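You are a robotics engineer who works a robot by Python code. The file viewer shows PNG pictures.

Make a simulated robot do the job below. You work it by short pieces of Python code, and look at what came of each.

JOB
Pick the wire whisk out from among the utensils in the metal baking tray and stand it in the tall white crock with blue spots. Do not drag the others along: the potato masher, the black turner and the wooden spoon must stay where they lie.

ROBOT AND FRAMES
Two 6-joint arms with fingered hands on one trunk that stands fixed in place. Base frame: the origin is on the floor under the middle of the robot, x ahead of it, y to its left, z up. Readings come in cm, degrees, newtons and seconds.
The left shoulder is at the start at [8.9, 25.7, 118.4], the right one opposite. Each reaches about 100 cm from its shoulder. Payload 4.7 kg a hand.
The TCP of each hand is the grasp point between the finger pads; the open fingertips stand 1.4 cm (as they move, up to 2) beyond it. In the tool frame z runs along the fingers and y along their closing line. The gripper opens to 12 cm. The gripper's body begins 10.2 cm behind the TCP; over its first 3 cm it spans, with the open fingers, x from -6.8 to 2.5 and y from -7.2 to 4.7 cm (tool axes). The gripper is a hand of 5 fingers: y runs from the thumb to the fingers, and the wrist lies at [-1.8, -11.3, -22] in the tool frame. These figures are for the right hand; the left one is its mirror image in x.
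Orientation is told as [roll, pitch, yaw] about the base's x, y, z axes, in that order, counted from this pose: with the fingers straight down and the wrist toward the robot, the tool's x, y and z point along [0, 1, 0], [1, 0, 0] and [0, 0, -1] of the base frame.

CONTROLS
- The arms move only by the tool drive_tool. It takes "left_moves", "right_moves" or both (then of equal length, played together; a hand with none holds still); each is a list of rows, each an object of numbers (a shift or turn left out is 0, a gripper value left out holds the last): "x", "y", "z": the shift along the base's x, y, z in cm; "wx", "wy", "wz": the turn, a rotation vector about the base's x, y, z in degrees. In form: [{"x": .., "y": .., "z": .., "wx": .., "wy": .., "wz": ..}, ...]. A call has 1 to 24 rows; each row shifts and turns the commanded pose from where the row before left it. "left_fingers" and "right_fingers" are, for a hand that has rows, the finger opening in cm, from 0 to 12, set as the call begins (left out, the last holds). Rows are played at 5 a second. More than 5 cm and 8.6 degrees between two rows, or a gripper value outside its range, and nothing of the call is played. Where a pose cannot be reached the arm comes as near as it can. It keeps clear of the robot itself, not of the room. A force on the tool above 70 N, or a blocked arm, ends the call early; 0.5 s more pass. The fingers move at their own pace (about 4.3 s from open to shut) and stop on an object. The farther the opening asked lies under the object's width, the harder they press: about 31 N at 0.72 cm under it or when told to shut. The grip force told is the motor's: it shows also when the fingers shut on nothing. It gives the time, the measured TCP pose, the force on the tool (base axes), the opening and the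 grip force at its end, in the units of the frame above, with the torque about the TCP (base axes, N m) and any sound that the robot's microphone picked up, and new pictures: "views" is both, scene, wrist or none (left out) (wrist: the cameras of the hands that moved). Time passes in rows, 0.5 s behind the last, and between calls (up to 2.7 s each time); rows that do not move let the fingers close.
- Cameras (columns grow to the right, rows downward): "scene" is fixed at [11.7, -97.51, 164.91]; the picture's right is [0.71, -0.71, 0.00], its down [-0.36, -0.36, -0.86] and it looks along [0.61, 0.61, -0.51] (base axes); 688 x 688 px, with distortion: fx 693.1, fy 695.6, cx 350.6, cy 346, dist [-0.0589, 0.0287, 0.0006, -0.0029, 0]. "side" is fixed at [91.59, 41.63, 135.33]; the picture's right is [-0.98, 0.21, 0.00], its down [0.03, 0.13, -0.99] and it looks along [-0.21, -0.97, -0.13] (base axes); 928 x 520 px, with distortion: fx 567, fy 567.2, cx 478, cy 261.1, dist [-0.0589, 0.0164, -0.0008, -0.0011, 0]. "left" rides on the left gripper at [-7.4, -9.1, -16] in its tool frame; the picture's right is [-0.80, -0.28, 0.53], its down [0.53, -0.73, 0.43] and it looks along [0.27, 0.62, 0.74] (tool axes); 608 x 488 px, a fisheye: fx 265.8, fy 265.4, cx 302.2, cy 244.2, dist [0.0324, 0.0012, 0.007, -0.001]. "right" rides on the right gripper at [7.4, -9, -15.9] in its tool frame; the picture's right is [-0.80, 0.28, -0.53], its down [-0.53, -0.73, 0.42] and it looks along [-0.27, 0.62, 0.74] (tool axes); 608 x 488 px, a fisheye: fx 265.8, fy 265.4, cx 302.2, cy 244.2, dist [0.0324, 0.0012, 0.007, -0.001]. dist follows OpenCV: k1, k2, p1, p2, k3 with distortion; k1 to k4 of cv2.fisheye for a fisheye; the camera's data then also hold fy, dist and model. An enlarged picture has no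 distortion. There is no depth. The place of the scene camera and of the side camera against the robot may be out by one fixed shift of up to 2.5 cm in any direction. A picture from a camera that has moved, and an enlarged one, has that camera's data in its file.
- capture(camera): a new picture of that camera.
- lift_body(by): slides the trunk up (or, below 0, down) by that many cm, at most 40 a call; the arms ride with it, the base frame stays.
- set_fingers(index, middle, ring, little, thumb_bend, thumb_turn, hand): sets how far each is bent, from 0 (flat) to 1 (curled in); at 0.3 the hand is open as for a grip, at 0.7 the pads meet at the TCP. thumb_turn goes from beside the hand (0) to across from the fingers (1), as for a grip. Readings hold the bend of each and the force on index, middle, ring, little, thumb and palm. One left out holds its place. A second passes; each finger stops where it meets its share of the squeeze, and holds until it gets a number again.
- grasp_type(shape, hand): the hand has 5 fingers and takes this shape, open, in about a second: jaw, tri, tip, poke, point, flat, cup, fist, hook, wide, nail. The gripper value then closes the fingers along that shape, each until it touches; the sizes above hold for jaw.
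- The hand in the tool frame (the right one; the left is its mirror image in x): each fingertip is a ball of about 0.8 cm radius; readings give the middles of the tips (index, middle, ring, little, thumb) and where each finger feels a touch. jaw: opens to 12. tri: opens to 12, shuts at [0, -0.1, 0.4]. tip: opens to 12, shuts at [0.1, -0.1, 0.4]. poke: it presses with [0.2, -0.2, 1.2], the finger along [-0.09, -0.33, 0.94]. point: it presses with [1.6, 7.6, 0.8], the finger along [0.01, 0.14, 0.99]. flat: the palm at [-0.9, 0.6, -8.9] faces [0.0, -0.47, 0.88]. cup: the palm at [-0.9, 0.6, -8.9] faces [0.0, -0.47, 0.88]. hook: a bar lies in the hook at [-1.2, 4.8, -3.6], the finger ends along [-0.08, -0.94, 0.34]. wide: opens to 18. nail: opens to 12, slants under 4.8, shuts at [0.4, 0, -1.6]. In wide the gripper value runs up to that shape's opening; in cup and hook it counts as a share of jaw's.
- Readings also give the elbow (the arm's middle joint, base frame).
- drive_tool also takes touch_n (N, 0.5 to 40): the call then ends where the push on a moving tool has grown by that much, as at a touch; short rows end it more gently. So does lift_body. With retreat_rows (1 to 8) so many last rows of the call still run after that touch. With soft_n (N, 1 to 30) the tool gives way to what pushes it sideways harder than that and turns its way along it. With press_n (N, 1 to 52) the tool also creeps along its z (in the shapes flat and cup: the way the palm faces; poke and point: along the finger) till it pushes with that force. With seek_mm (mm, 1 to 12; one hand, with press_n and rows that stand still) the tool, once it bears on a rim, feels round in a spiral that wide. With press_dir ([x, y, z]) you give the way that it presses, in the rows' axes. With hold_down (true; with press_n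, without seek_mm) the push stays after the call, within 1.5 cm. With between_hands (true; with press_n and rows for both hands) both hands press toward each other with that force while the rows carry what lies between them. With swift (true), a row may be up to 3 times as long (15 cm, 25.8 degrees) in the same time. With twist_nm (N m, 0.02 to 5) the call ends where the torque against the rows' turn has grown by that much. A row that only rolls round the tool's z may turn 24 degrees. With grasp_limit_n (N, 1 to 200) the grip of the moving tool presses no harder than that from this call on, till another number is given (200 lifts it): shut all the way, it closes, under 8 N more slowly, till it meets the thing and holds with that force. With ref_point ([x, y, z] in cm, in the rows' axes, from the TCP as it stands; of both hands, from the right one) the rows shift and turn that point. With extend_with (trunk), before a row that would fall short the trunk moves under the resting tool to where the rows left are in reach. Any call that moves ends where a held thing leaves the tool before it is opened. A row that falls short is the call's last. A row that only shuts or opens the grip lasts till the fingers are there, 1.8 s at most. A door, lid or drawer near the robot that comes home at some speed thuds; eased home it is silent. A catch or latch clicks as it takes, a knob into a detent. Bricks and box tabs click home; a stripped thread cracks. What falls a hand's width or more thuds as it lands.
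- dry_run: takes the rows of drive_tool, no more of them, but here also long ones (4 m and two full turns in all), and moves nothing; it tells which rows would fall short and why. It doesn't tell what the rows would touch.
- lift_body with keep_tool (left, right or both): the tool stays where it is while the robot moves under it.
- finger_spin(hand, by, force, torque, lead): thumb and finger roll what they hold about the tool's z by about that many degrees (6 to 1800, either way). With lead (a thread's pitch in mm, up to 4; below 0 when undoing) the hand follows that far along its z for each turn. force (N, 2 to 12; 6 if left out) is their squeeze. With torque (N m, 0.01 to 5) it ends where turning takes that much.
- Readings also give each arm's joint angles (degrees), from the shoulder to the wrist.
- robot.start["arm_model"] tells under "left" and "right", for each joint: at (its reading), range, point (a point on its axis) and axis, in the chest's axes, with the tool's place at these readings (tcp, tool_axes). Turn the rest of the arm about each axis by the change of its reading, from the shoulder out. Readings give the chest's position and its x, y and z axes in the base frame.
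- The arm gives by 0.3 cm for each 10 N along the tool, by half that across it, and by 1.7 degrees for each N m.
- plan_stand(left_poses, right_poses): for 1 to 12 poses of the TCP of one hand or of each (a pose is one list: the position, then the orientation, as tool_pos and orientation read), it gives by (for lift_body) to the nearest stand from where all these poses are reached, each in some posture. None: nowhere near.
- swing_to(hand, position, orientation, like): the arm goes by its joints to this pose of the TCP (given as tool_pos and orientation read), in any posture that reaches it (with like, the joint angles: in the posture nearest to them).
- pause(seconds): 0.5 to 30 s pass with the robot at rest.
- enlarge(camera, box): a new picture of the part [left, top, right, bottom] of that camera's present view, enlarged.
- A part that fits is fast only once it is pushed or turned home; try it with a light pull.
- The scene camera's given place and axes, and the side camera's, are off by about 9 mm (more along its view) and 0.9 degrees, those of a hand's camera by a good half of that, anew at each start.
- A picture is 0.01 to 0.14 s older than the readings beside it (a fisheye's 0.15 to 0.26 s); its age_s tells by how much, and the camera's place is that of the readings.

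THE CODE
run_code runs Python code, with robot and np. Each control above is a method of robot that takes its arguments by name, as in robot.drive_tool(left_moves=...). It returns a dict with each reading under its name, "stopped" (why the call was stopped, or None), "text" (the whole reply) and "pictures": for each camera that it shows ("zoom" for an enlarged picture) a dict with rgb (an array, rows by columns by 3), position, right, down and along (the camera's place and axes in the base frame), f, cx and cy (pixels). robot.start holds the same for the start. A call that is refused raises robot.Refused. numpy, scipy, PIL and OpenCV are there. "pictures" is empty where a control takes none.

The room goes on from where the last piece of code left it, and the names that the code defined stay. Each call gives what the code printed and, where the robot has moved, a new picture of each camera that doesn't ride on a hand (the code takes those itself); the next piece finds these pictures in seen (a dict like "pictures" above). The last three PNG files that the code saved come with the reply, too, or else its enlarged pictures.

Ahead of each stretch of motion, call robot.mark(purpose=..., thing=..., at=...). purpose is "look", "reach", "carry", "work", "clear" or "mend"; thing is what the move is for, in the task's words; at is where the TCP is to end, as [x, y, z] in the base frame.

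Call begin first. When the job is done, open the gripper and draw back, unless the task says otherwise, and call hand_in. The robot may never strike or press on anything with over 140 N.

Request:
begin()

```text
The code runs in /workdir/runs/start0.
t: 0.0
left_tool_pos: [70.89, -3.3, 144.18]
left_orientation: [0.1, 0.1, 0.1]
left_wrist_force: [-0.6, 0.0, -0.3]
left_wrist_torque: [0.03, 0.02, -0.02]
left_grip_width: 11.92
left_finger_force: 0.0
left_shape: jaw
left_bend: [0.3, 0.3, 0.3, 0.3, 0.3, 0.97]
left_finger forces: [0.0, 0.1, 0.0, 0.0, 0.0, 0.1]
left_fingertips: [[-0.69, 6.72, 0.42], [1.27, 6.83, 0.43], [3.28, 6.96, -0.03], [5.15, 6.77, -2.21], [0.01, -6.89, 0.3]]
left_joint angles: [123.7, 8.2, 0.0, 30.2, 13.9, -112.8, 25.3]
left_elbow: [42.13, 11.78, 141.41]
right_tool_pos: [34.98, -48.34, 136.13]
right_orientation: [0.1, 0.1, 0.0]
right_wrist_force: [-0.1, -0.2, 0.2]
right_wrist_torque: [0.02, -0.02, -0.01]
right_grip_width: 11.96
right_finger_force: 0.0
right_shape: jaw
right_bend: [0.3, 0.3, 0.3, 0.3, 0.3, 0.97]
right_finger forces: [0.1, 0.0, 0.0, 0.1, 0.0, 0.0]
right_fingertips: [[0.68, 6.82, 0.4], [-1.34, 6.83, 0.51], [-3.36, 6.93, 0.04], [-5.06, 6.68, -2.15], [0.03, -6.85, 0.32]]
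right_joint angles: [51.8, 122.4, 0.0, 107.1, 121.4, -94.3, 28.6]
right_elbow: [2.33, -63.11, 137.16]
trunk travel left (down, up): [-62.8, 31.2]
chest position: [0.39, -0.34, 115.1]
chest axes: [[1.0, 0.0004, -0.0032], [-0.0004, 1.0, 0.0025], [0.0032, -0.0025, 1.0]]
at 0 s; pictures: scene, side
```

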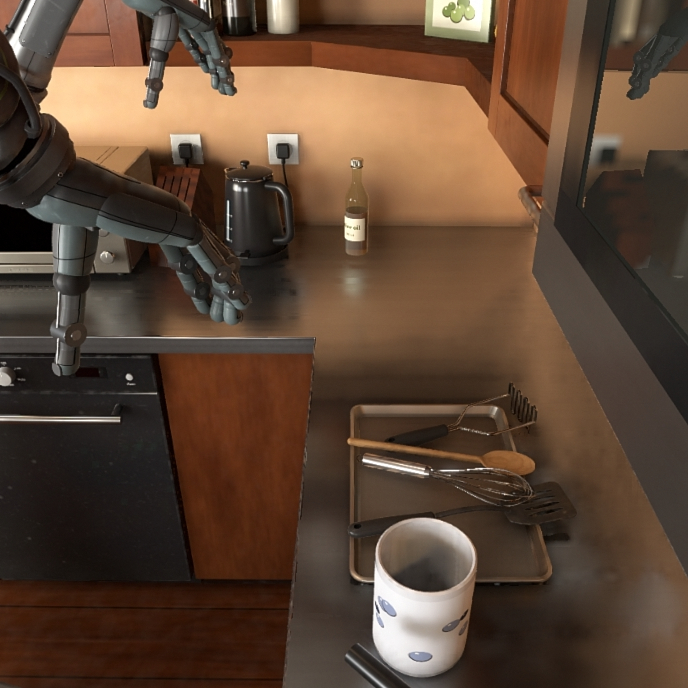

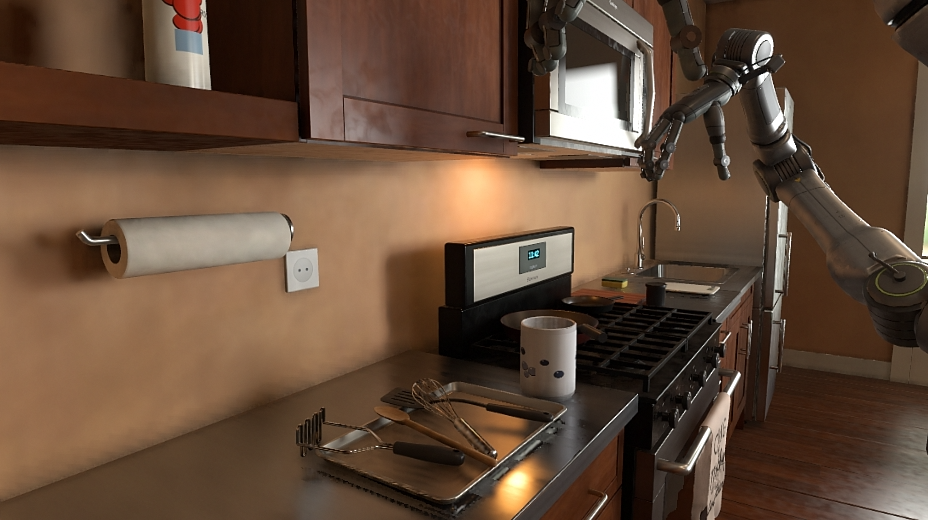

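```python
print(robot.start.keys())
print(robot.start['arm_model'])
for k,v in robot.start['pictures'].items():
    print(k,{a:b for a,b in v.items() if a!='rgb'})
z1=robot.enlarge(camera='scene',box=[330,370,590,630])
z2=robot.enlarge(camera='side',box=[280,300,600,520])
for z in (z1,z2):
    print(z['text']); print({a:b for a,b in z['pictures']['zoom'].items() if a!='rgb'}, z['pictures']['zoom']['rgb'].shape)
```

```text
dict_keys(['stopped', 'text', 't', 'left_tool_pos', 'left_orientation', 'left_wrist_force', 'left_wrist_torque', 'left_grip_width', 'left_finger_force', 'left_shape', 'left_bend', 'left_finger forces', 'left_fingertips', 'left_joint angles', 'left_elbow', 'right_tool_pos', 'right_orientation', 'right_wrist_force', 'right_wrist_torque', 'right_grip_width', 'right_finger_force', 'right_shape', 'right_bend', 'right_finger forces', 'right_fingertips', 'right_joint angles', 'right_elbow', 'trunk travel left (down, up)', 'chest position', 'chest axes', 'pictures', 'arm_model'])
{'left': {'at': [123.72, 8.17, 0.0, 30.23, 13.86, -112.83, 25.34], 'range': [[-66.0, 170.0], [-23.0, 147.0], [0.0, 0.0], [2.0, 144.0], [-164.0, 164.0], [-115.0, 115.0], [-172.0, 172.0]], 'point': [[6.63, 19.42, 0.01], [8.48, 25.96, 3.31], [18.98, 21.98, 9.47], [41.68, 11.91, 26.41], [49.04, 8.0, 33.48], [58.52, -0.67, 51.55], [61.85, -0.68, 47.17]], 'axis': [[0.0009, -0.9561, -0.2931], [-0.5577, -0.2438, 0.7934], [0.0, 0.0, 0.0], [-0.1292, -0.9188, -0.3731], [-0.4277, 0.3911, -0.815], [-0.3398, -0.905, -0.256], [-0.6061, 0.0026, 0.7954]], 'slides': [False, False, False, False, False, False, False], 'tcp': [69.98, -2.53, 29.59], 'tool_axes': [[-0.0006, 1.0, -0.0037], [1.0, 0.0006, 0.0054], [0.0054, -0.0037, -1.0]]}, 'right': {'at': [51.76, 122.39, 0.0, 107.08, 121.41, -94.34, 28.61],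 'range': [[-66.0, 170.0], [-23.0, 147.0], [0.0, 0.0], [2.0, 144.0], [-164.0, 164.0], [-115.0, 115.0], [-172.0, 172.0]], 'point': [[6.63, -18.84, 0.1], [8.38, -26.14, 0.94], [5.72, -37.32, 6.6], [1.52, -62.65, 22.24], [8.25, -60.12, 30.46], [22.67, -49.47, 43.52], [26.0, -49.49, 39.14]], 'axis': [[-0.001, -0.9546, 0.2979], [-0.6165, -0.234, -0.7518], [0.0, 0.0, 0.0], [-0.7595, 0.4283, 0.4896], [0.6502, 0.48, 0.5889], [0.3812, -0.8766, 0.2937], [0.6061, -0.0029, -0.7954]], 'slides': [False, False, False, False, False, False, False], 'tcp': [34.13, -47.77, 21.54], 'tool_axes': [[-0.0004, 1.0, -0.004], [1.0, 0.0004, 0.0053], [0.0053, -0.004, -1.0]]}}
scene {'position': array([ 11.7 , -97.51, 164.91]), 'right': array([ 0.7061, -0.7081,  0.    ]), 'down': array([-0.3589, -0.3579, -0.862 ]), 'along': array([ 0.6104,  0.6087, -0.5069]), 'f': 693.1, 'cx': 350.6, 'cy': 346.0, 'fy': 695.6, 'dist': array([-0.0589,  0.0287,  0.0006, -0.0029,  0.    ]), 'model': 'radial', 'age_s': 0.111}
right {'position': array([ 25.94, -41.06, 152.14]), 'right': array([ 0.2786, -0.8046,  0.5243]), 'down': array([-0.7344, -0.5303, -0.4237]), 'along': array([ 0.619 , -0.2669, -0.7386]), 'f': 265.8, 'cx': 302.2, 'cy': 244.2, 'fy': 265.4, 'dist': array([ 0.0324,  0.0012,  0.007 , -0.001 ]), 'model': 'fisheye', 'age_s': 0.229}
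left {'position': array([ 61.85, -10.7 , 160.23]), 'right': array([-0.2793, -0.8039, -0.5252]), 'down': array([-0.7338,  0.5314, -0.4232]), 'along': array([ 0.6193,  0.2673, -0.7383]), 'f': 265.8, 'cx': 302.2, 'cy': 244.2, 'fy': 265.4, 'dist': array([ 0.0324,  0.0012,  0.007 , -0.001 ]), 'model': 'fisheye', 'age_s': 0.219}
side {'position': array([ 91.59,  41.63, 135.33]), 'right': array([-0.9772,  0.2123,  0.    ]), 'down': array([ 0.0282,  0.1299, -0.9911]), 'along': array([-0.2104, -0.9685, -0.1329]), 'f': 567.0, 'cx': 478.0, 'cy': 261.1, 'fy': 567.2, 'dist': array([-0.0589,  0.0164, -0.0008, -0.0011,  0.    ]), 'model': 'radial', 'age_s': 0.114}
2.60 times; it has an f, cx and cy of its own
{'position': array([ 11.7 , -97.51, 164.91]), 'right': array([ 0.7061, -0.7081,  0.    ]), 'down': array([-0.3589, -0.3579, -0.862 ]), 'along': array([ 0.6104,  0.6087, -0.5069]), 'f': 1802.4, 'cx': 53.4, 'cy': -61.2, 'age_s': 0.111} (688, 688, 3)
2.31 times; it has an f, cx and cy of its own
{'position': array([ 91.59,  41.63, 135.33]), 'right': array([-0.9772,  0.2123,  0.    ]), 'down': array([ 0.0282,  0.1299, -0.9911]), 'along': array([-0.2104, -0.9685, -0.1329]), 'f': 1307.4, 'cx': 553.0, 'cy': -89.9, 'age_s': 0.114} (518, 928, 3)
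at 0 s; pictures: 002_zoom.png, 003_zoom.png
```

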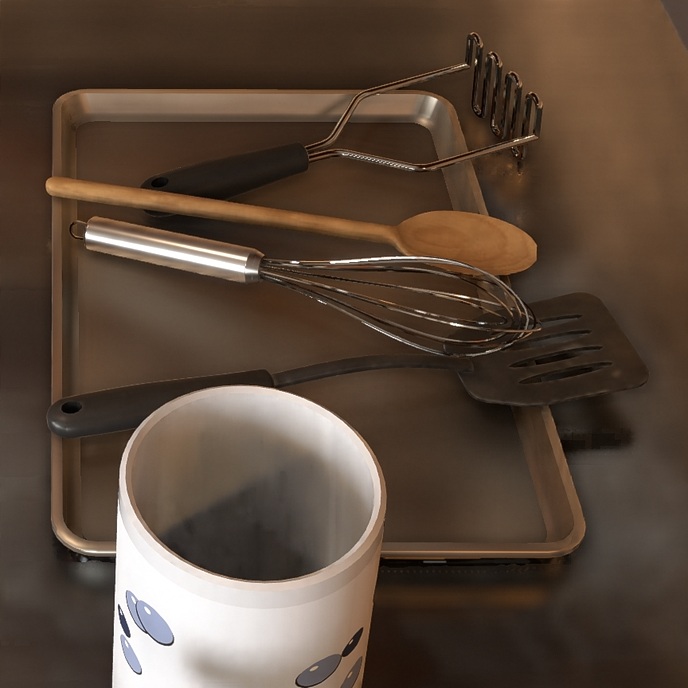

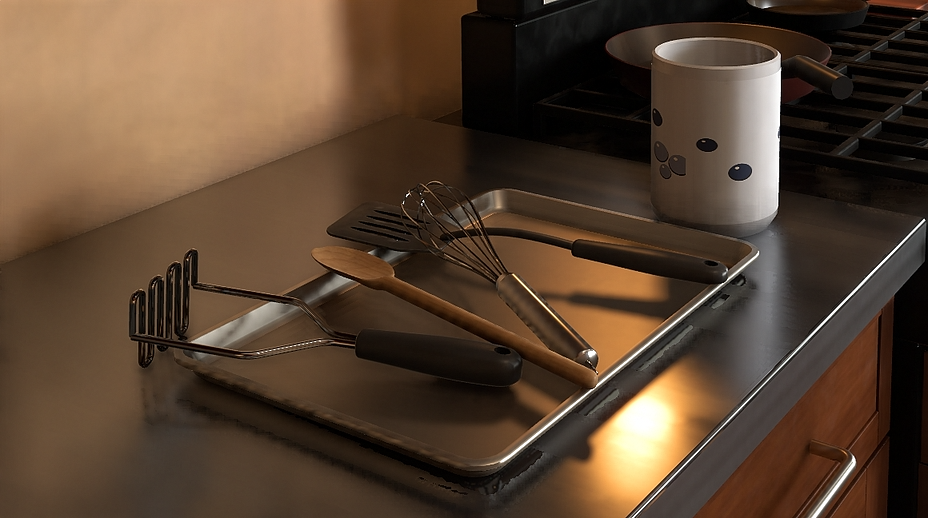

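```python
from PIL import Image
import cv2
P0=robot.start['pictures']
Image.fromarray(np.hstack([P0['left']['rgb'],P0['right']['rgb']])).save('hands.png')
za=robot.enlarge(camera='scene',box=[340,415,460,535])['pictures']['zoom']
zb=robot.enlarge(camera='scene',box=[440,425,560,545])['pictures']['zoom']
zc=robot.enlarge(camera='side',box=[365,370,535,475])['pictures']['zoom']
Image.fromarray(np.hstack([za['rgb'],zb['rgb']])).save('a.png')
Image.fromarray(zc['rgb']).save('c.png')
```

```text
at 0 s; pictures: hands.png, a.png, c.png
```

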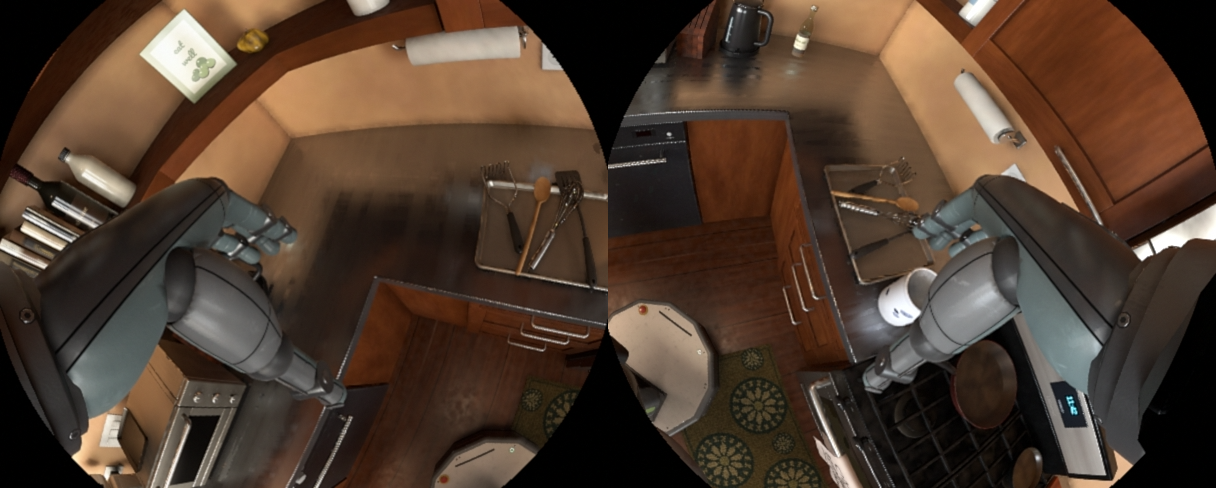

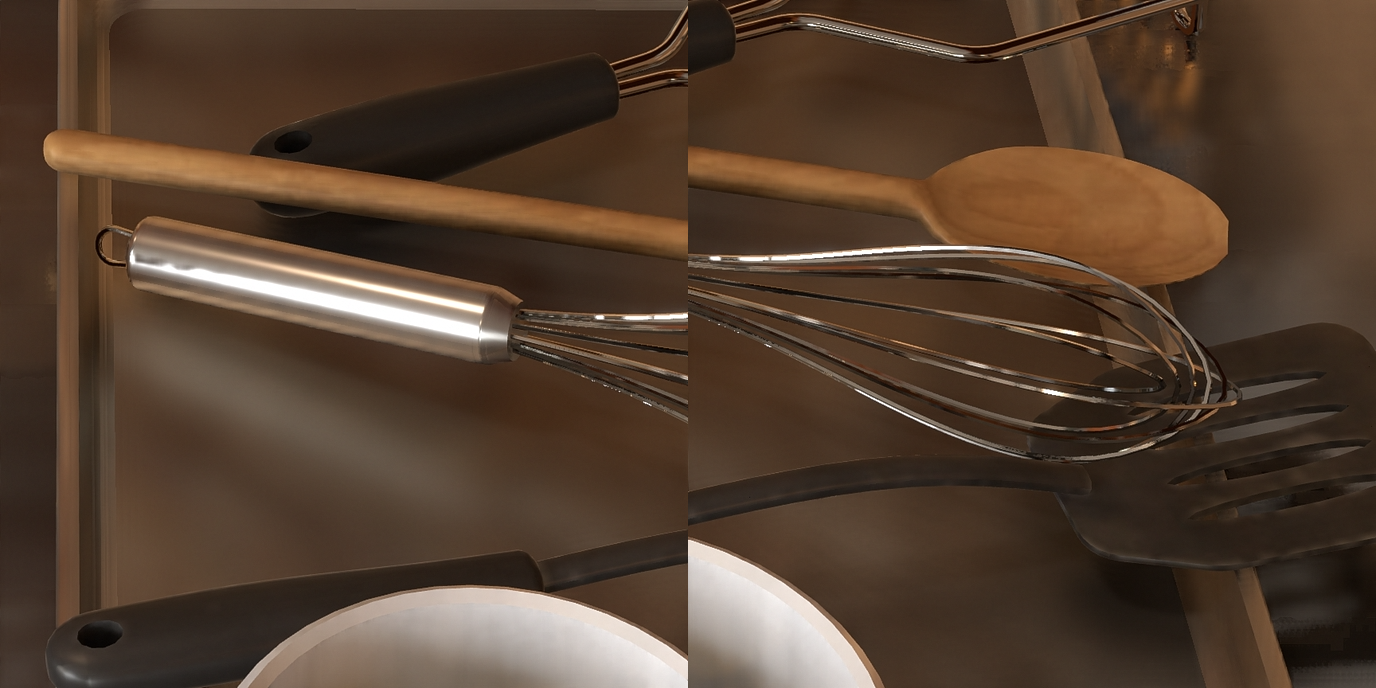

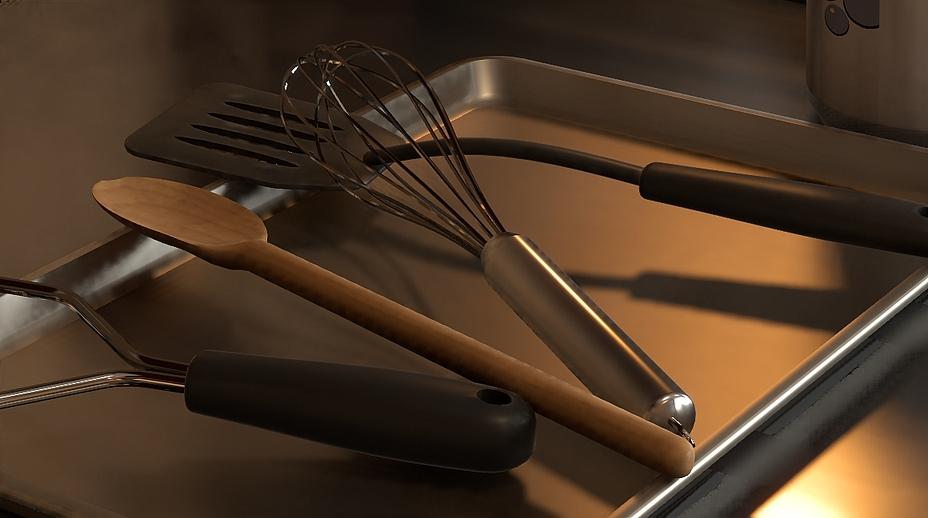

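```python
zl=robot.enlarge(camera='left',box=[465,150,605,300])['pictures']['zoom']
zr=robot.enlarge(camera='right',box=[200,145,350,340])['pictures']['zoom']
for z in (zl,zr): print({a:b for a,b in z.items() if a!='rgb'}, z['rgb'].shape)
def up(im,s): return cv2.resize(im,None,fx=s,fy=s,interpolation=cv2.INTER_CUBIC)
Image.fromarray(up(zl['rgb'],2)).save('l.png')
Image.fromarray(up(zr['rgb'],2)).save('r.png')
```

```text
{'position': array([ 61.85, -10.7 , 160.23]), 'right': array([-0.2793, -0.8039, -0.5252]), 'down': array([-0.7338,  0.5314, -0.4232]), 'along': array([ 0.6193,  0.2673, -0.7383]), 'f': 242.9, 'cx': 86.8, 'cy': 520.9, 'age_s': 0.219} (608, 608, 3)
{'position': array([ 25.94, -41.06, 152.14]), 'right': array([ 0.2786, -0.8046,  0.5243]), 'down': array([-0.7344, -0.5303, -0.4237]), 'along': array([ 0.619 , -0.2669, -0.7386]), 'f': 756.0, 'cx': 391.4, 'cy': 309.6, 'age_s': 0.229} (608, 608, 3)
at 0 s; pictures: l.png, r.png
```

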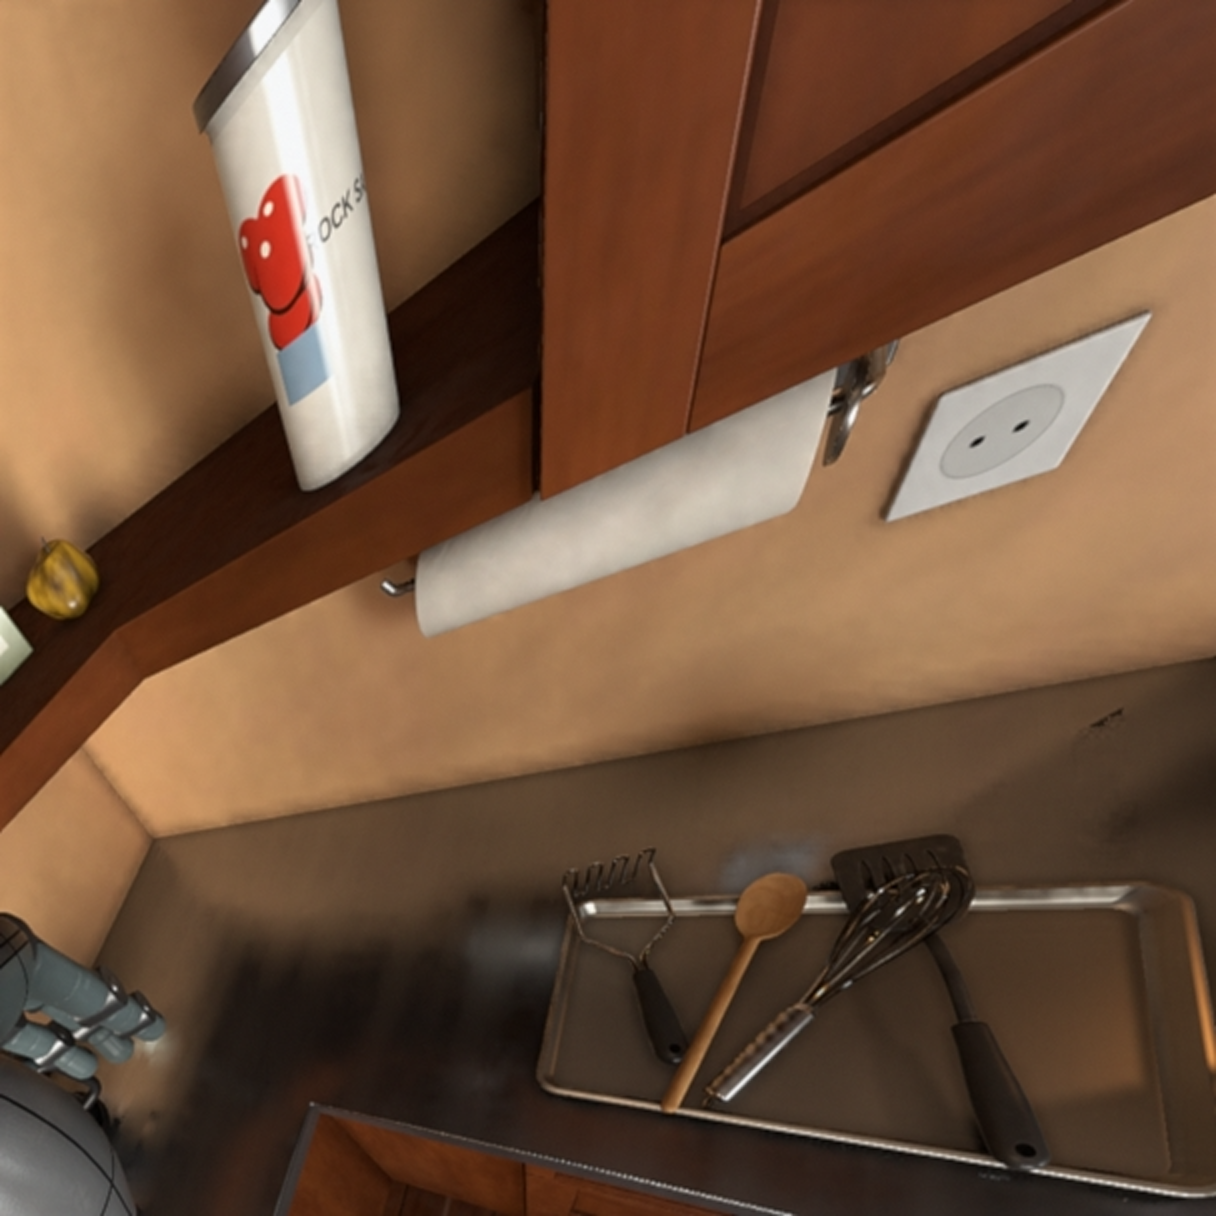

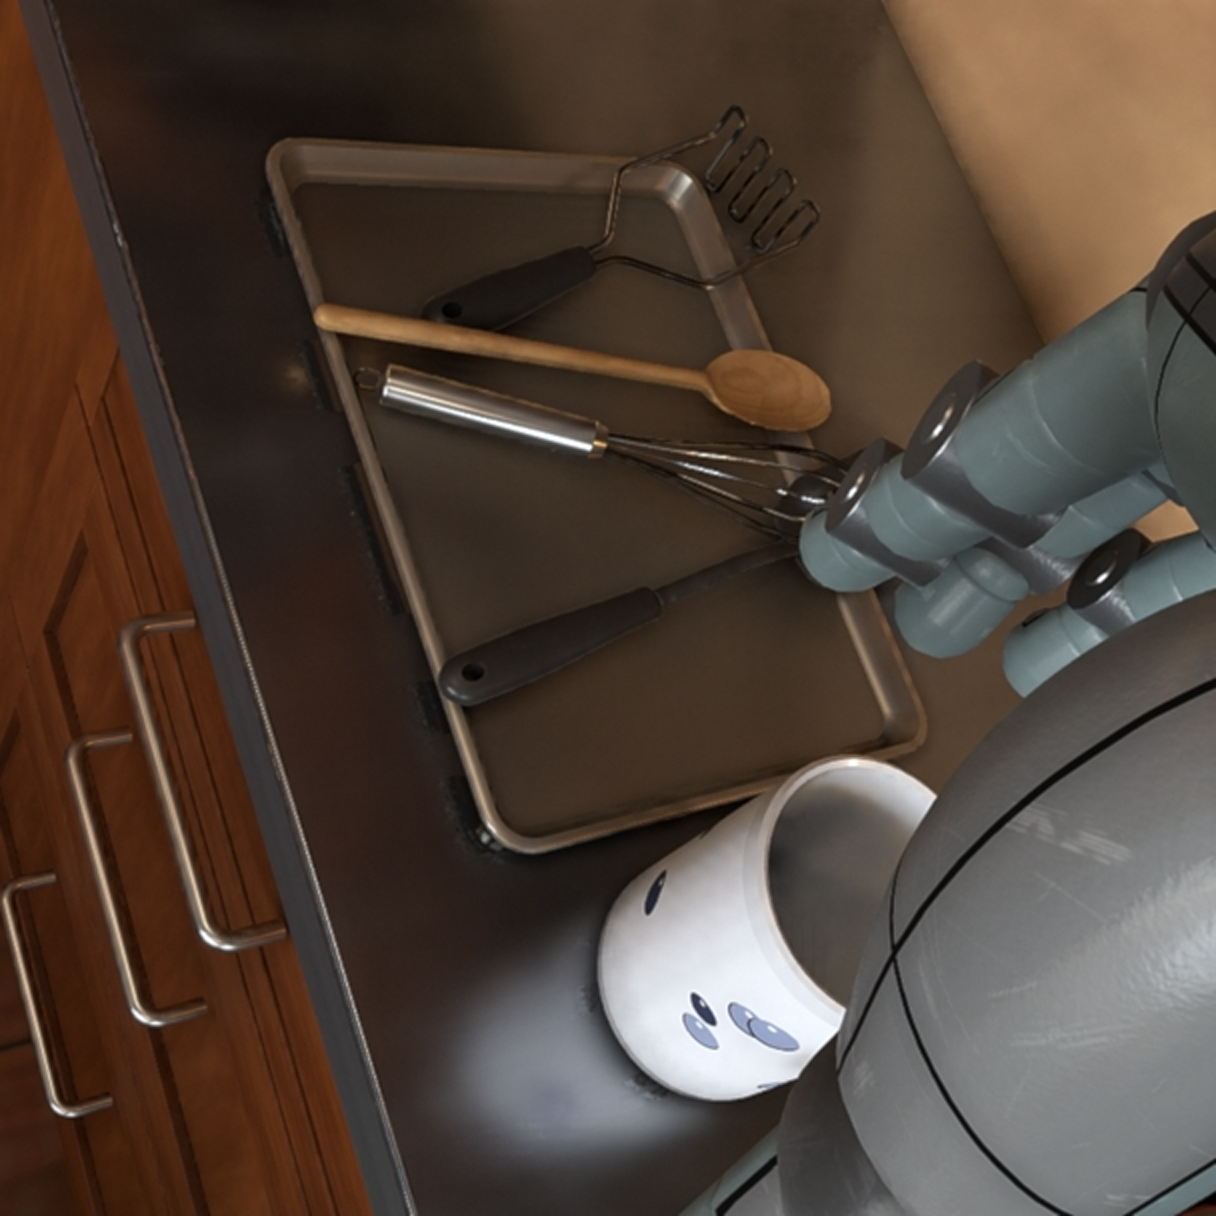

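```python
from scipy.spatial.transform import Rotation as Rot
from scipy.optimize import least_squares
R0=np.array([[0,1,0],[1,0,0],[0,0,-1.]]).T
def Rtool(o): return Rot.from_euler('xyz',o,degrees=True).as_matrix()@R0
def ori(R): return Rot.from_matrix(R@R0.T).as_euler('xyz',degrees=True)
def camR(c): return np.array([c['right'],c['down'],c['along']])
def proj(c,X,corr=None):
    X=np.atleast_2d(np.array(X,float)); R=camR(c); p=np.array(c['position'],float)
    if corr is not None:
        p=p+R.T@corr[:3]; R=Rot.from_rotvec(np.radians(corr[3:])).as_matrix()@R
    Y=(X-p)@R.T
    K=np.array([[c['f'],0,c['cx']],[0,c.get('fy',c['f']),c['cy']],[0,0,1]])
    if c.get('model')=='fisheye':
        r=np.hypot(Y[:,0],Y[:,1]); th=np.arctan2(r,Y[:,2]); k=c['dist']
        td=th*(1+k[0]*th**2+k[1]*th**4+k[2]*th**6+k[3]*th**8)
        return np.c_[K[0,0]*td*Y[:,0]/r+K[0,2],K[1,1]*td*Y[:,1]/r+K[1,2]]
    d=np.array(c.get('dist',np.zeros(5)),float)
    return cv2.projectPoints(Y,np.zeros(3),np.zeros(3),K,d)[0].reshape(-1,2)
def tips(r,h): return np.array(r[h+'_tool_pos'])+np.array(r[h+'_fingertips'])@Rtool(r[h+'_orientation']).T
S=robot.start
TL,TR=tips(S,'left'),tips(S,'right')
def draw(z,X,corr=None,rad=0.8,im=None,col=(0,255,0)):
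    im=z['rgb'].copy() if im is None else im
    for x,u in zip(X,proj(z,X,corr)):
        d=np.linalg.norm(np.array(x)-z['position']) if z.get('model')=='fisheye' else (np.array(x)-z['position'])@z['along']
        if d>0 and abs(u).max()<1e4: cv2.circle(im,(int(round(u[0])),int(round(u[1]))),max(1,int(z['f']*rad/d)),col,1)
    return im
def bright(im,g=0.6): return (255*(im/255.)**g).astype(np.uint8)
zs1=robot.enlarge(camera='scene',box=[40,190,260,410])['pictures']['zoom']
zs2=robot.enlarge(camera='scene',box=[125,10,250,135])['pictures']['zoom']
zd1=robot.enlarge(camera='side',box=[510,10,760,200])['pictures']['zoom']
zh_r=robot.enlarge(camera='right',box=[230,190,430,410])['pictures']['zoom']
zh_l=robot.enlarge(camera='left',box=[180,190,380,420])['pictures']['zoom']
A=np.vstack([TL,TR])
Image.fromarray(bright(np.hstack([draw(zs1,A),draw(zs2,A)]))).save('a.png')
Image.fromarray(up(bright(draw(zd1,A)),1.5)).save('b.png')
Image.fromarray(bright(np.hstack([draw(zh_l,TL),draw(zh_r,TR)]))).save('c.png')
for z in (zs1,zs2,zd1): print(proj(z,A).round(1).tolist())
print(proj(zh_l,TL).round(1).tolist(),proj(zh_r,TR).round(1).tolist())
```

```text
[[577.2, -283.5], [556.0, -289.0], [534.1, -304.1], [505.5, -352.9], [330.0, -248.3], [494.5, 370.2], [535.0, 396.1], [577.7, 404.0], [600.1, 357.4], [59.2, 548.8]]
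[[548.2, 483.4], [511.5, 473.9], [473.6, 447.8], [424.1, 363.3], [120.5, 544.3], [405.1, 1614.8], [475.2, 1659.6], [549.2, 1673.2], [587.9, 1592.6], [-348.3, 1923.9]]
[[168.5, 201.8], [184.8, 189.9], [202.7, 159.3], [232.9, 60.2], [581.2, 209.8], [498.5, 472.6], [482.7, 474.5], [466.6, 467.6], [458.9, 435.3], [680.1, 471.3]]
[[341.0, 103.3], [303.5, 127.0], [259.6, 145.4], [189.4, 151.4], [445.8, 477.9]] [[247.9, 105.4], [286.5, 134.1], [333.0, 154.1], [403.8, 159.2], [134.8, 500.7]]
at 0 s; pictures: a.png, b.png, c.png
```

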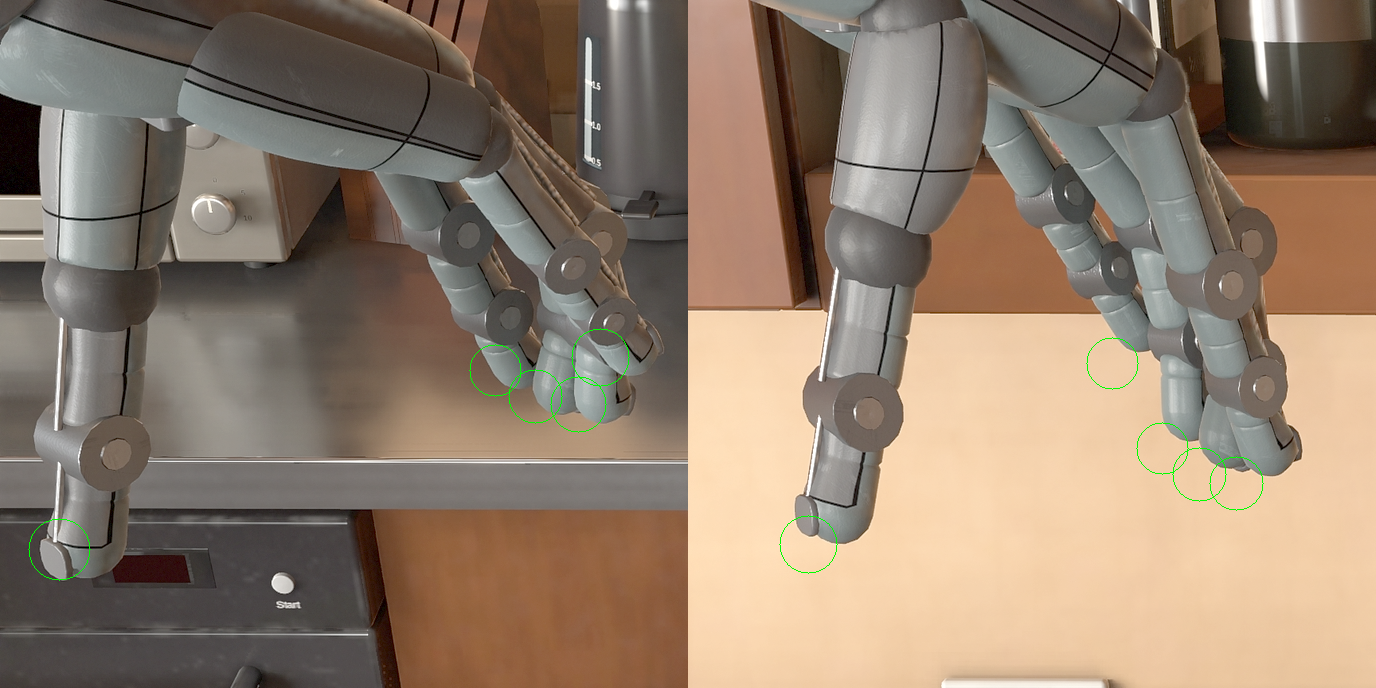

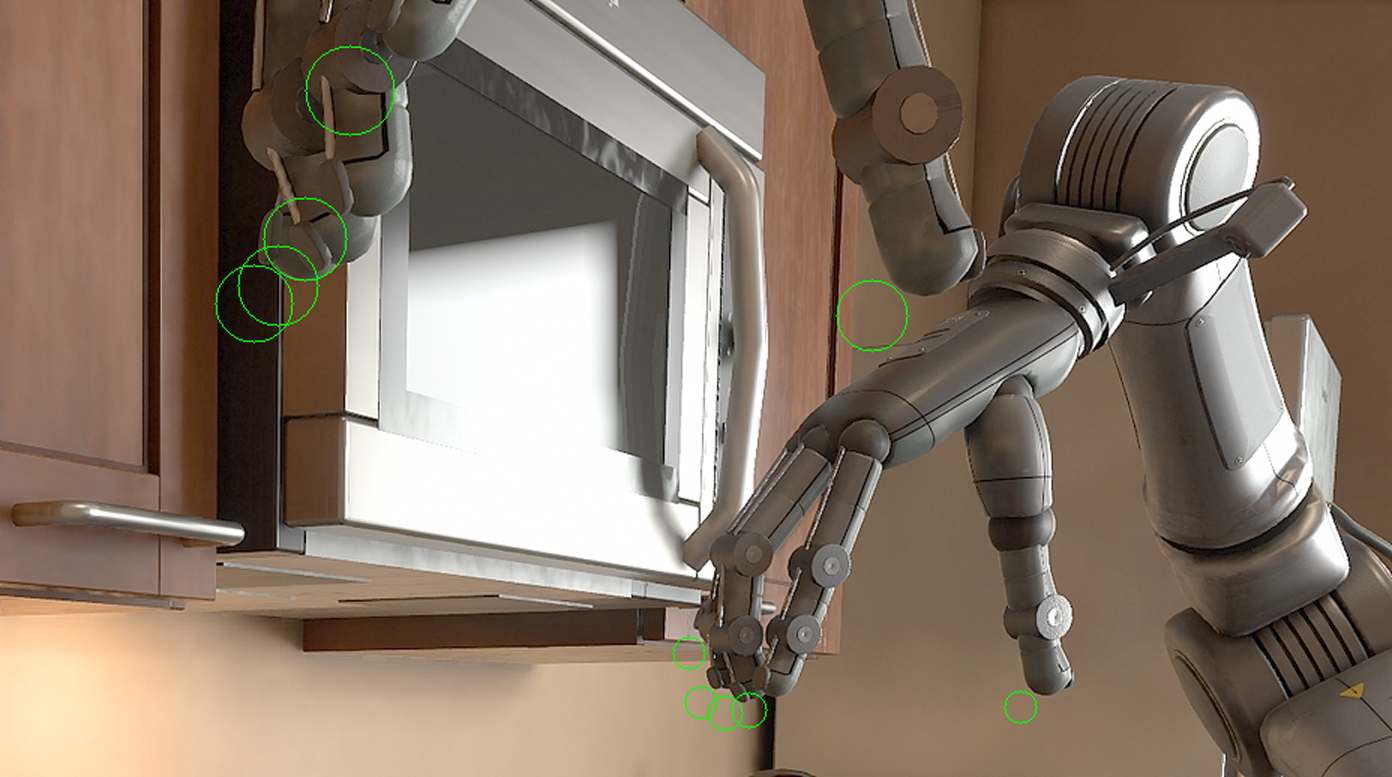

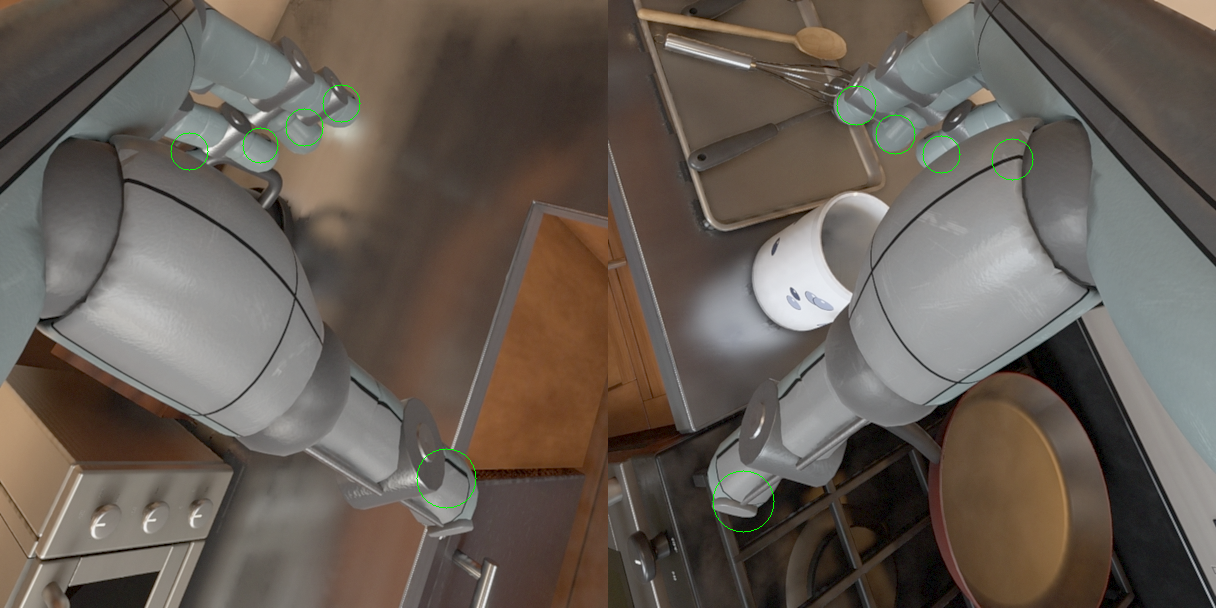

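```python
Z1=z1['pictures']['zoom'];Z2=z2['pictures']['zoom']
obs=[] # name, camkey, cam, uv, sigma
def add(key,cam,d,s=1,sig=1.5):
    for n,u in d.items(): obs.append((n,key,cam,(np.array(u,float)+0.5)/s-0.5,sig))
add('right',zr,dict(th=(472,671),mh=(451,309),wb=(386,386),wf=(604,441),se=(315,316),tf=(660,601),mf=(592,260),st=(830,405)),2,1.0)
add('left',zl,dict(th=(1025,1149),mh=(675,1049),wb=(716,1094),wf=(806,1008),se=(668,1110),tf=(968,1024),mf=(643,968),st=(790,873),cc=(312,1103)),2,1.2)
add('scene',za,dict(th=(100,633),mh=(292,141),wb=(133,250),wf=(517,331),se=(44,149),tf=(540,574),mf=(613,84)),1,3)
add('scene',zb,dict(st=(540,236),wt=(540,392)),1,5)
add('scene',P0['scene'],dict(cc=(315,338)),1,1)
add('right',P0['right'],dict(cc=(788-608,113)),1,1)
add('side',zc,dict(mh=(494,396),wb=(671,417),wf=(502,250),se=(686,460),tf=(645,180),mf=(190,381),st=(98,184),wt=(318,66)),1,4)
add('side',Z2,dict(th=(710,264)),1,1.5)
known={}
for i,n in enumerate('imrlt'): known['L'+n]=TL[i];known['R'+n]=TR[i]
add('scene',zs1,dict(Rt=(91,547),Ri=(512,362),Rm=(560,389),Rr=(603,396),Rl=(630,348)),1,6)
add('scene',zs2,dict(Lt=(152,515),Li=(580,449),Lm=(538,441),Lr=(499,414),Ll=(449,326)),1,6)
add('side',zd1,dict(Lt=(925,258),Lr=(368,172),Rt=(1046,677),Ri=(779,679)),1.5,4)
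add('right',zh_r,dict(Ri=(246,105),Rm=(287,133),Rr=(329,151)),1,4)
add('left',zh_l,dict(Li=(340,106),Lm=(305,133),Lr=(260,151)),1,4)
def BA():
    global corr,PT
    keys=['scene','side','left','right']; names=sorted({o[0] for o in obs if o[0] not in known})
    def un(x): return {k:x[6*i:6*i+6] for i,k in enumerate(keys)},{n:x[24+3*i:27+3*i] for i,n in enumerate(names)}
    def f(x):
        C,X=un(x); X.update(known); r=[]
        for n,k,c,u,s in obs: r+=list((proj(c,X[n],C[k])[0]-u)/s)
        for k in keys:
            sp,sr=(1.3,0.7) if k in('scene','side') else (0.35,0.35)
            r+=list(C[k][:3]/sp)+list(C[k][3:]/sr)
        return np.array(r)
    x0=np.r_[np.zeros(24),np.tile([75,-50,95.],len(names))]
    s=least_squares(f,x0,loss='soft_l1'); corr,PT=un(s.x)
    r=f(s.x)
    print({k:v.round(2) for k,v in corr.items()})
    for n in names: print(n,PT[n].round(2))
    print([(o[0],o[1],r[2*i:2*i+2].round(1).tolist()) for i,o in enumerate(obs) if abs(r[2*i:2*i+2]).max()>1.3])
    cov=np.linalg.inv(s.jac.T@s.jac); i=names.index('wf'); print('sd',np.sqrt(np.diag(cov))[24+3*i:27+3*i])
BA()
```

```text
{'scene': array([-0.92, -0.5 ,  0.12,  0.6 , -0.13,  0.28]), 'side': array([-1.19,  1.31,  0.09, -0.2 ,  0.05, -0.34]), 'left': array([ 0.09, -0.2 ,  0.31,  0.05,  0.35,  0.  ]), 'right': array([ 0.22,  0.14, -0.75, -0.13,  0.6 ,  0.33])}
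cc [95.17 -2.88 91.49]
mf [ 88.18 -43.38  93.7 ]
mh [ 78.98 -38.9   94.19]
se [ 73.93 -33.99  93.94]
st [ 89.88 -59.27  94.11]
tf [ 70.51 -54.84  94.36]
th [ 61.29 -48.6   94.54]
wb [ 73.36 -38.34  93.16]
wf [ 76.96 -48.79  94.58]
wt [ 81.91 -63.69  96.69]
[('wb', 'scene', [2.3, 0.0]), ('st', 'scene', [0.1, 1.4]), ('st', 'side', [4.0, 0.1]), ('wt', 'side', [-1.6, -0.9]), ('Ri', 'scene', [1.3, -0.0])]
sd [0.26970756 0.27552309 0.33414866]
at 0 s; pictures: none, as the robot has not moved
```

```python
zk1=robot.enlarge(camera='scene',box=[330,500,518,688])['pictures']['zoom']
zk2=robot.enlarge(camera='side',box=[470,300,650,410])['pictures']['zoom']
zk3=robot.enlarge(camera='right',box=[360,80,608,400])['pictures']['zoom']
Image.fromarray(bright(zk1['rgb'],0.9)).save('a.png')
Image.fromarray(bright(zk2['rgb'],0.7)).save('b.png')
Image.fromarray(up(bright(P0['right']['rgb'],0.7),2)).save('c.png')
```

```text
at 0 s; pictures: a.png, b.png, c.png
```

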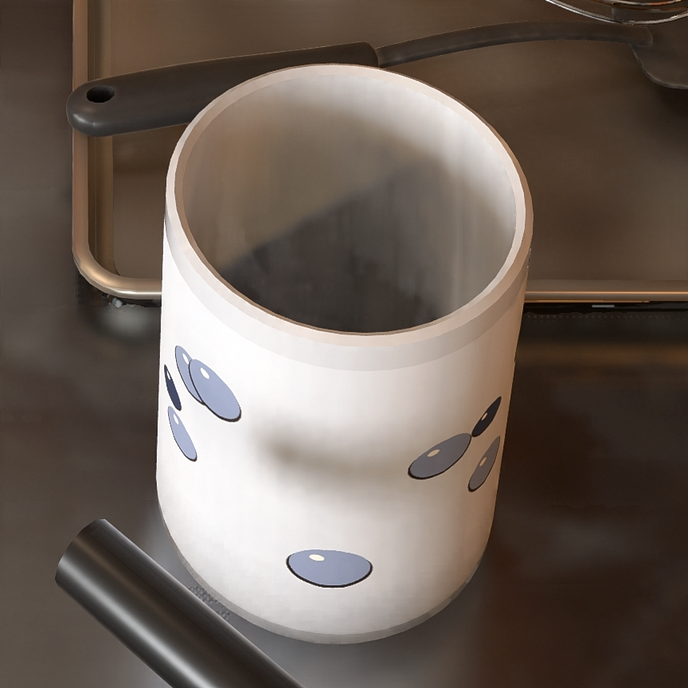

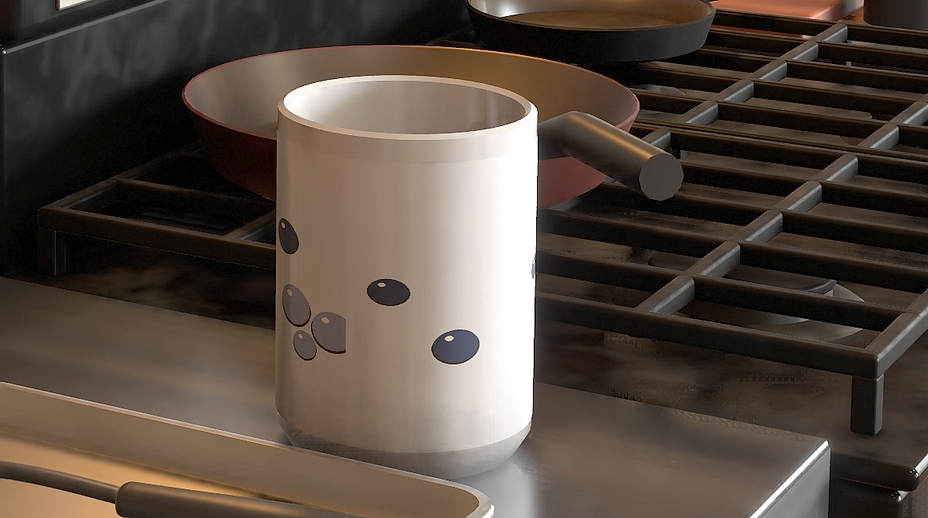

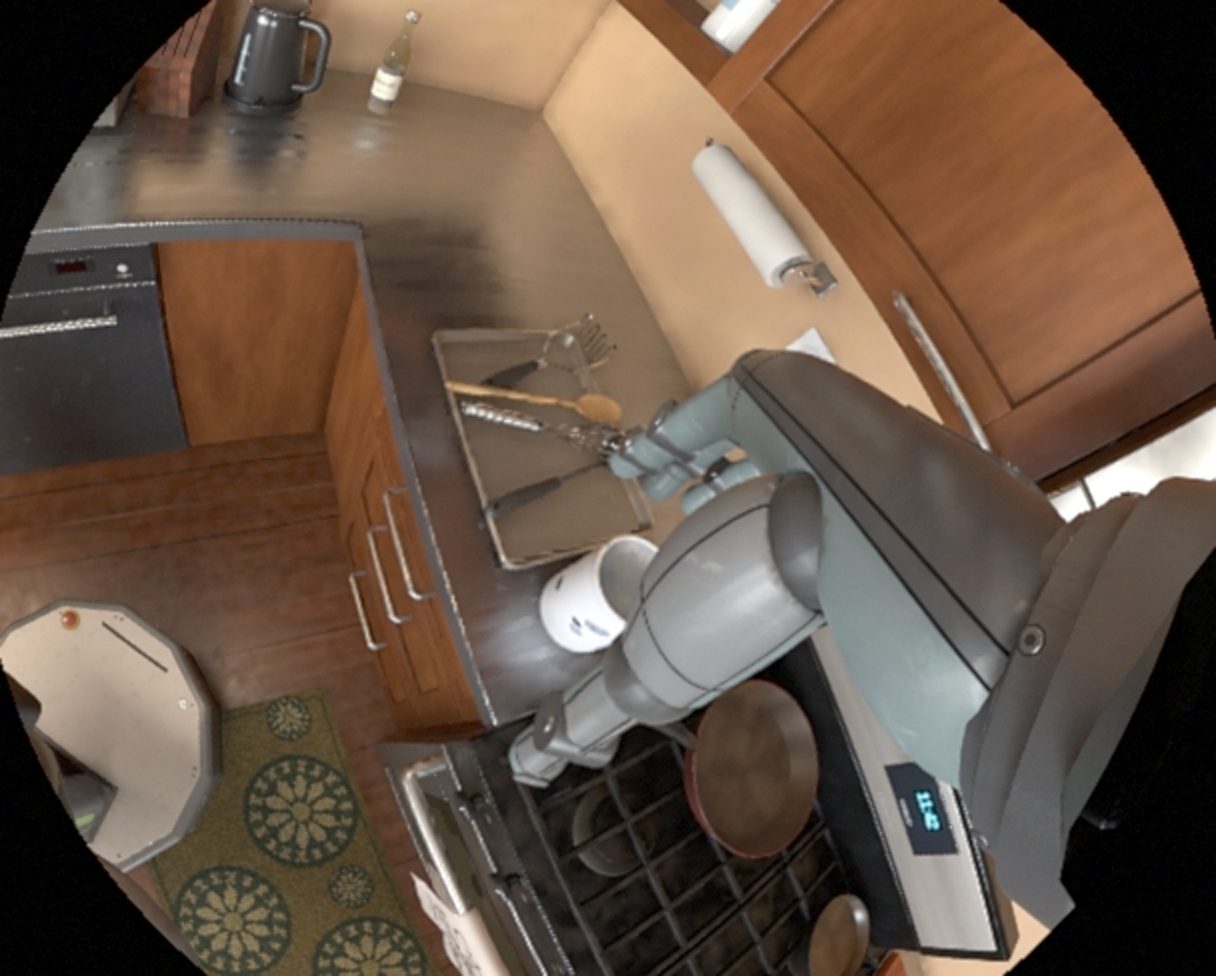

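```python
def tri(ob,x0=(70,-55,110)):
    s=least_squares(lambda X:np.concatenate([(proj(c,X,corr[k])[0]-u)*700/c['f'] for k,c,u in ob]),x0)
    return s.x,abs(s.fun).max()
def uv(p): return np.array([(p[0]-p[1])/2**.5,(p[0]+p[1])/2**.5,p[2]]).round(1)
def onz(k,c,u,z):
    s=least_squares(lambda X:proj(c,[X[0],X[1],z],corr[k])[0]-u,[70,-55]);return np.r_[s.x,z]
th=np.linspace(0,2*np.pi,1500)
def circ(c,r): return np.c_[c[0]+r*np.cos(th),c[1]+r*np.sin(th),np.full_like(th,c[2])]
rim=[('scene',zk1,[(330,64),(165,192),(533,220),(362,346),(230,92),(470,112)]),('side',zk2,[(278,104),(537,109),(400,75),(410,139)]),('right',zr,np.array([(855,757),(790,782),(910,775)])/2)]
def f(x):
    r=[]
    for k,c,U in rim:
        pp=proj(c,circ(x[:3],x[3]),corr[k])
        r+=[np.min(np.linalg.norm(pp-u,axis=1))*1000/c['f'] for u in U]
    return r
s=least_squares(f,[58,-66,108,6]);print(s.x,np.round(s.fun,1)); CR=s.x
print('inner',[np.linalg.norm(onz('scene',zk1,u,CR[2])[:2]-CR[:2]).round(2) for u in [(176,192),(524,220),(362,334)]])
for n,ob in dict(
 cabL=[('side',P0['side'],(311,139)),('right',P0['right'],(727/2,113/2)),('left',zl,(541/2,497/2))],
 hand1=[('side',P0['side'],(481,133)),('right',P0['right'],(897/2,300/2)),('scene',P0['scene'],(522,191))],
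 cabR=[('side',P0['side'],(518,156)),('right',P0['right'],(1033/2,483/2))],
 mw=[('side',P0['side'],(549,136)),('scene',P0['scene'],(532,272))],
 pan=[('side',zk2,(661,177)),('scene',zk1,(82,553))],
 cend=[('side',zk2,(828,440)),('right',P0['right'],(494/2,724/2))],
 ).items():
    p,e=tri(ob);print(n,p.round(1),uv(p),round(e,1))
print('crock',uv(CR))
for n in PT: print(n,uv(PT[n]))
# tray corners
for n,ob in dict(a=[('side',Z2,(484,467)),('scene',Z1,(63,97)),('right',zr,(276/2,146/2))],b=[('side',Z2,(752,248)),('scene',Z1,(65,541)),('right',zr,(512/2,841/2))],c=[('side',Z2,(497,190)),('scene',Z1,(577,541)),('right',zr,(920/2,738/2))]).items():
    p,e=tri(ob);print(n,p.round(1),uv(p),round(e,1))
d=(PT['wf']-za['position'])@za['along'];print('handle dia',79*d/za['f'],'spoon dia',41*d/za['f'])
```

```text
[ 55.10670203 -65.10870052 106.55732206   5.59578804] [0.3 0.1 0.3 0.3 1.3 1.2 0.7 0.1 1.7 0.7 0.6 1.  0.5]
inner [np.float64(5.26), np.float64(5.35), np.float64(5.15)]
cabL [100.3 -39.9 139.4] [ 99.2  42.7 139.4] 19.3
hand1 [ 69.1 -62.8 143.4] [ 93.2   4.5 143.4] 3.8
cabR [ 58.5 -79.5 144.4] [ 97.6 -14.8 144.4] 21.2
mw [ 52.2 -74.2 144.6] [ 89.4 -15.6 144.6] 0.6
pan [ 42.7 -66.  102.5] [ 76.9 -16.4 102.5] 0.2
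cend [ 37.1 -60.3  91.7] [ 68.9 -16.4  91.7] 0.6
crock [ 85.   -7.1 106.6]
cc [69.3 65.3 91.5]
mf [93.  31.7 93.7]
mh [83.4 28.3 94.2]
se [76.3 28.2 93.9]
st [105.5  21.6  94.1]
tf [88.6 11.1 94.4]
th [77.7  9.  94.5]
wb [79.  24.8 93.2]
wf [88.9 19.9 94.6]
wt [103.   12.9  96.7]
a [ 82.2 -27.4  93.1] [77.5 38.7 93.1] 1.2
b [ 55.8 -53.8  93.2] [77.5  1.4 93.2] 1.4
c [ 73.6 -71.8  93.1] [102.8   1.3  93.1] 1.8
handle dia 2.1062148274785164 spoon dia 1.0930988345141668
at 0 s; pictures: none, as the robot has not moved
```

```python
zw=robot.enlarge(camera='scene',box=[425,440,540,530])['pictures']['zoom']
zv=robot.enlarge(camera='side',box=[395,372,505,448])['pictures']['zoom']
zq=robot.enlarge(camera='right',box=[255,185,325,250])['pictures']['zoom']
Wb=PT['wb'];Wd=PT['wt']-PT['wb'];print(np.linalg.norm(Wd));Wd/=np.linalg.norm(Wd);print(Wd,(PT['wf']-Wb)/np.linalg.norm(PT['wf']-Wb))
ax=[Wb+Wd*s for s in (11,13,15,17,19,21,23,25,27)]
Image.fromarray(up(bright(draw(zw,ax,corr['scene'],0.06),0.7)[80:480],2)).save('a.png')
Image.fromarray(up(bright(draw(zv,ax,corr['side'],0.06),0.6),1.5)).save('b.png')
Image.fromarray(up(bright(draw(zq,ax,corr['right'],0.06),0.7),2)).save('c.png')
for z in (zw,zv,zq): print(z['f']/((Wb+17*Wd-z['position'])@z['along']))
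```

```text
26.986286693083418
[ 0.31680057 -0.93939093  0.13108046] [ 0.32314243 -0.93770187  0.1276486 ]
39.827327015485515
37.75260316526743
28.924575285489595
at 0 s; pictures: a.png, b.png, c.png
```

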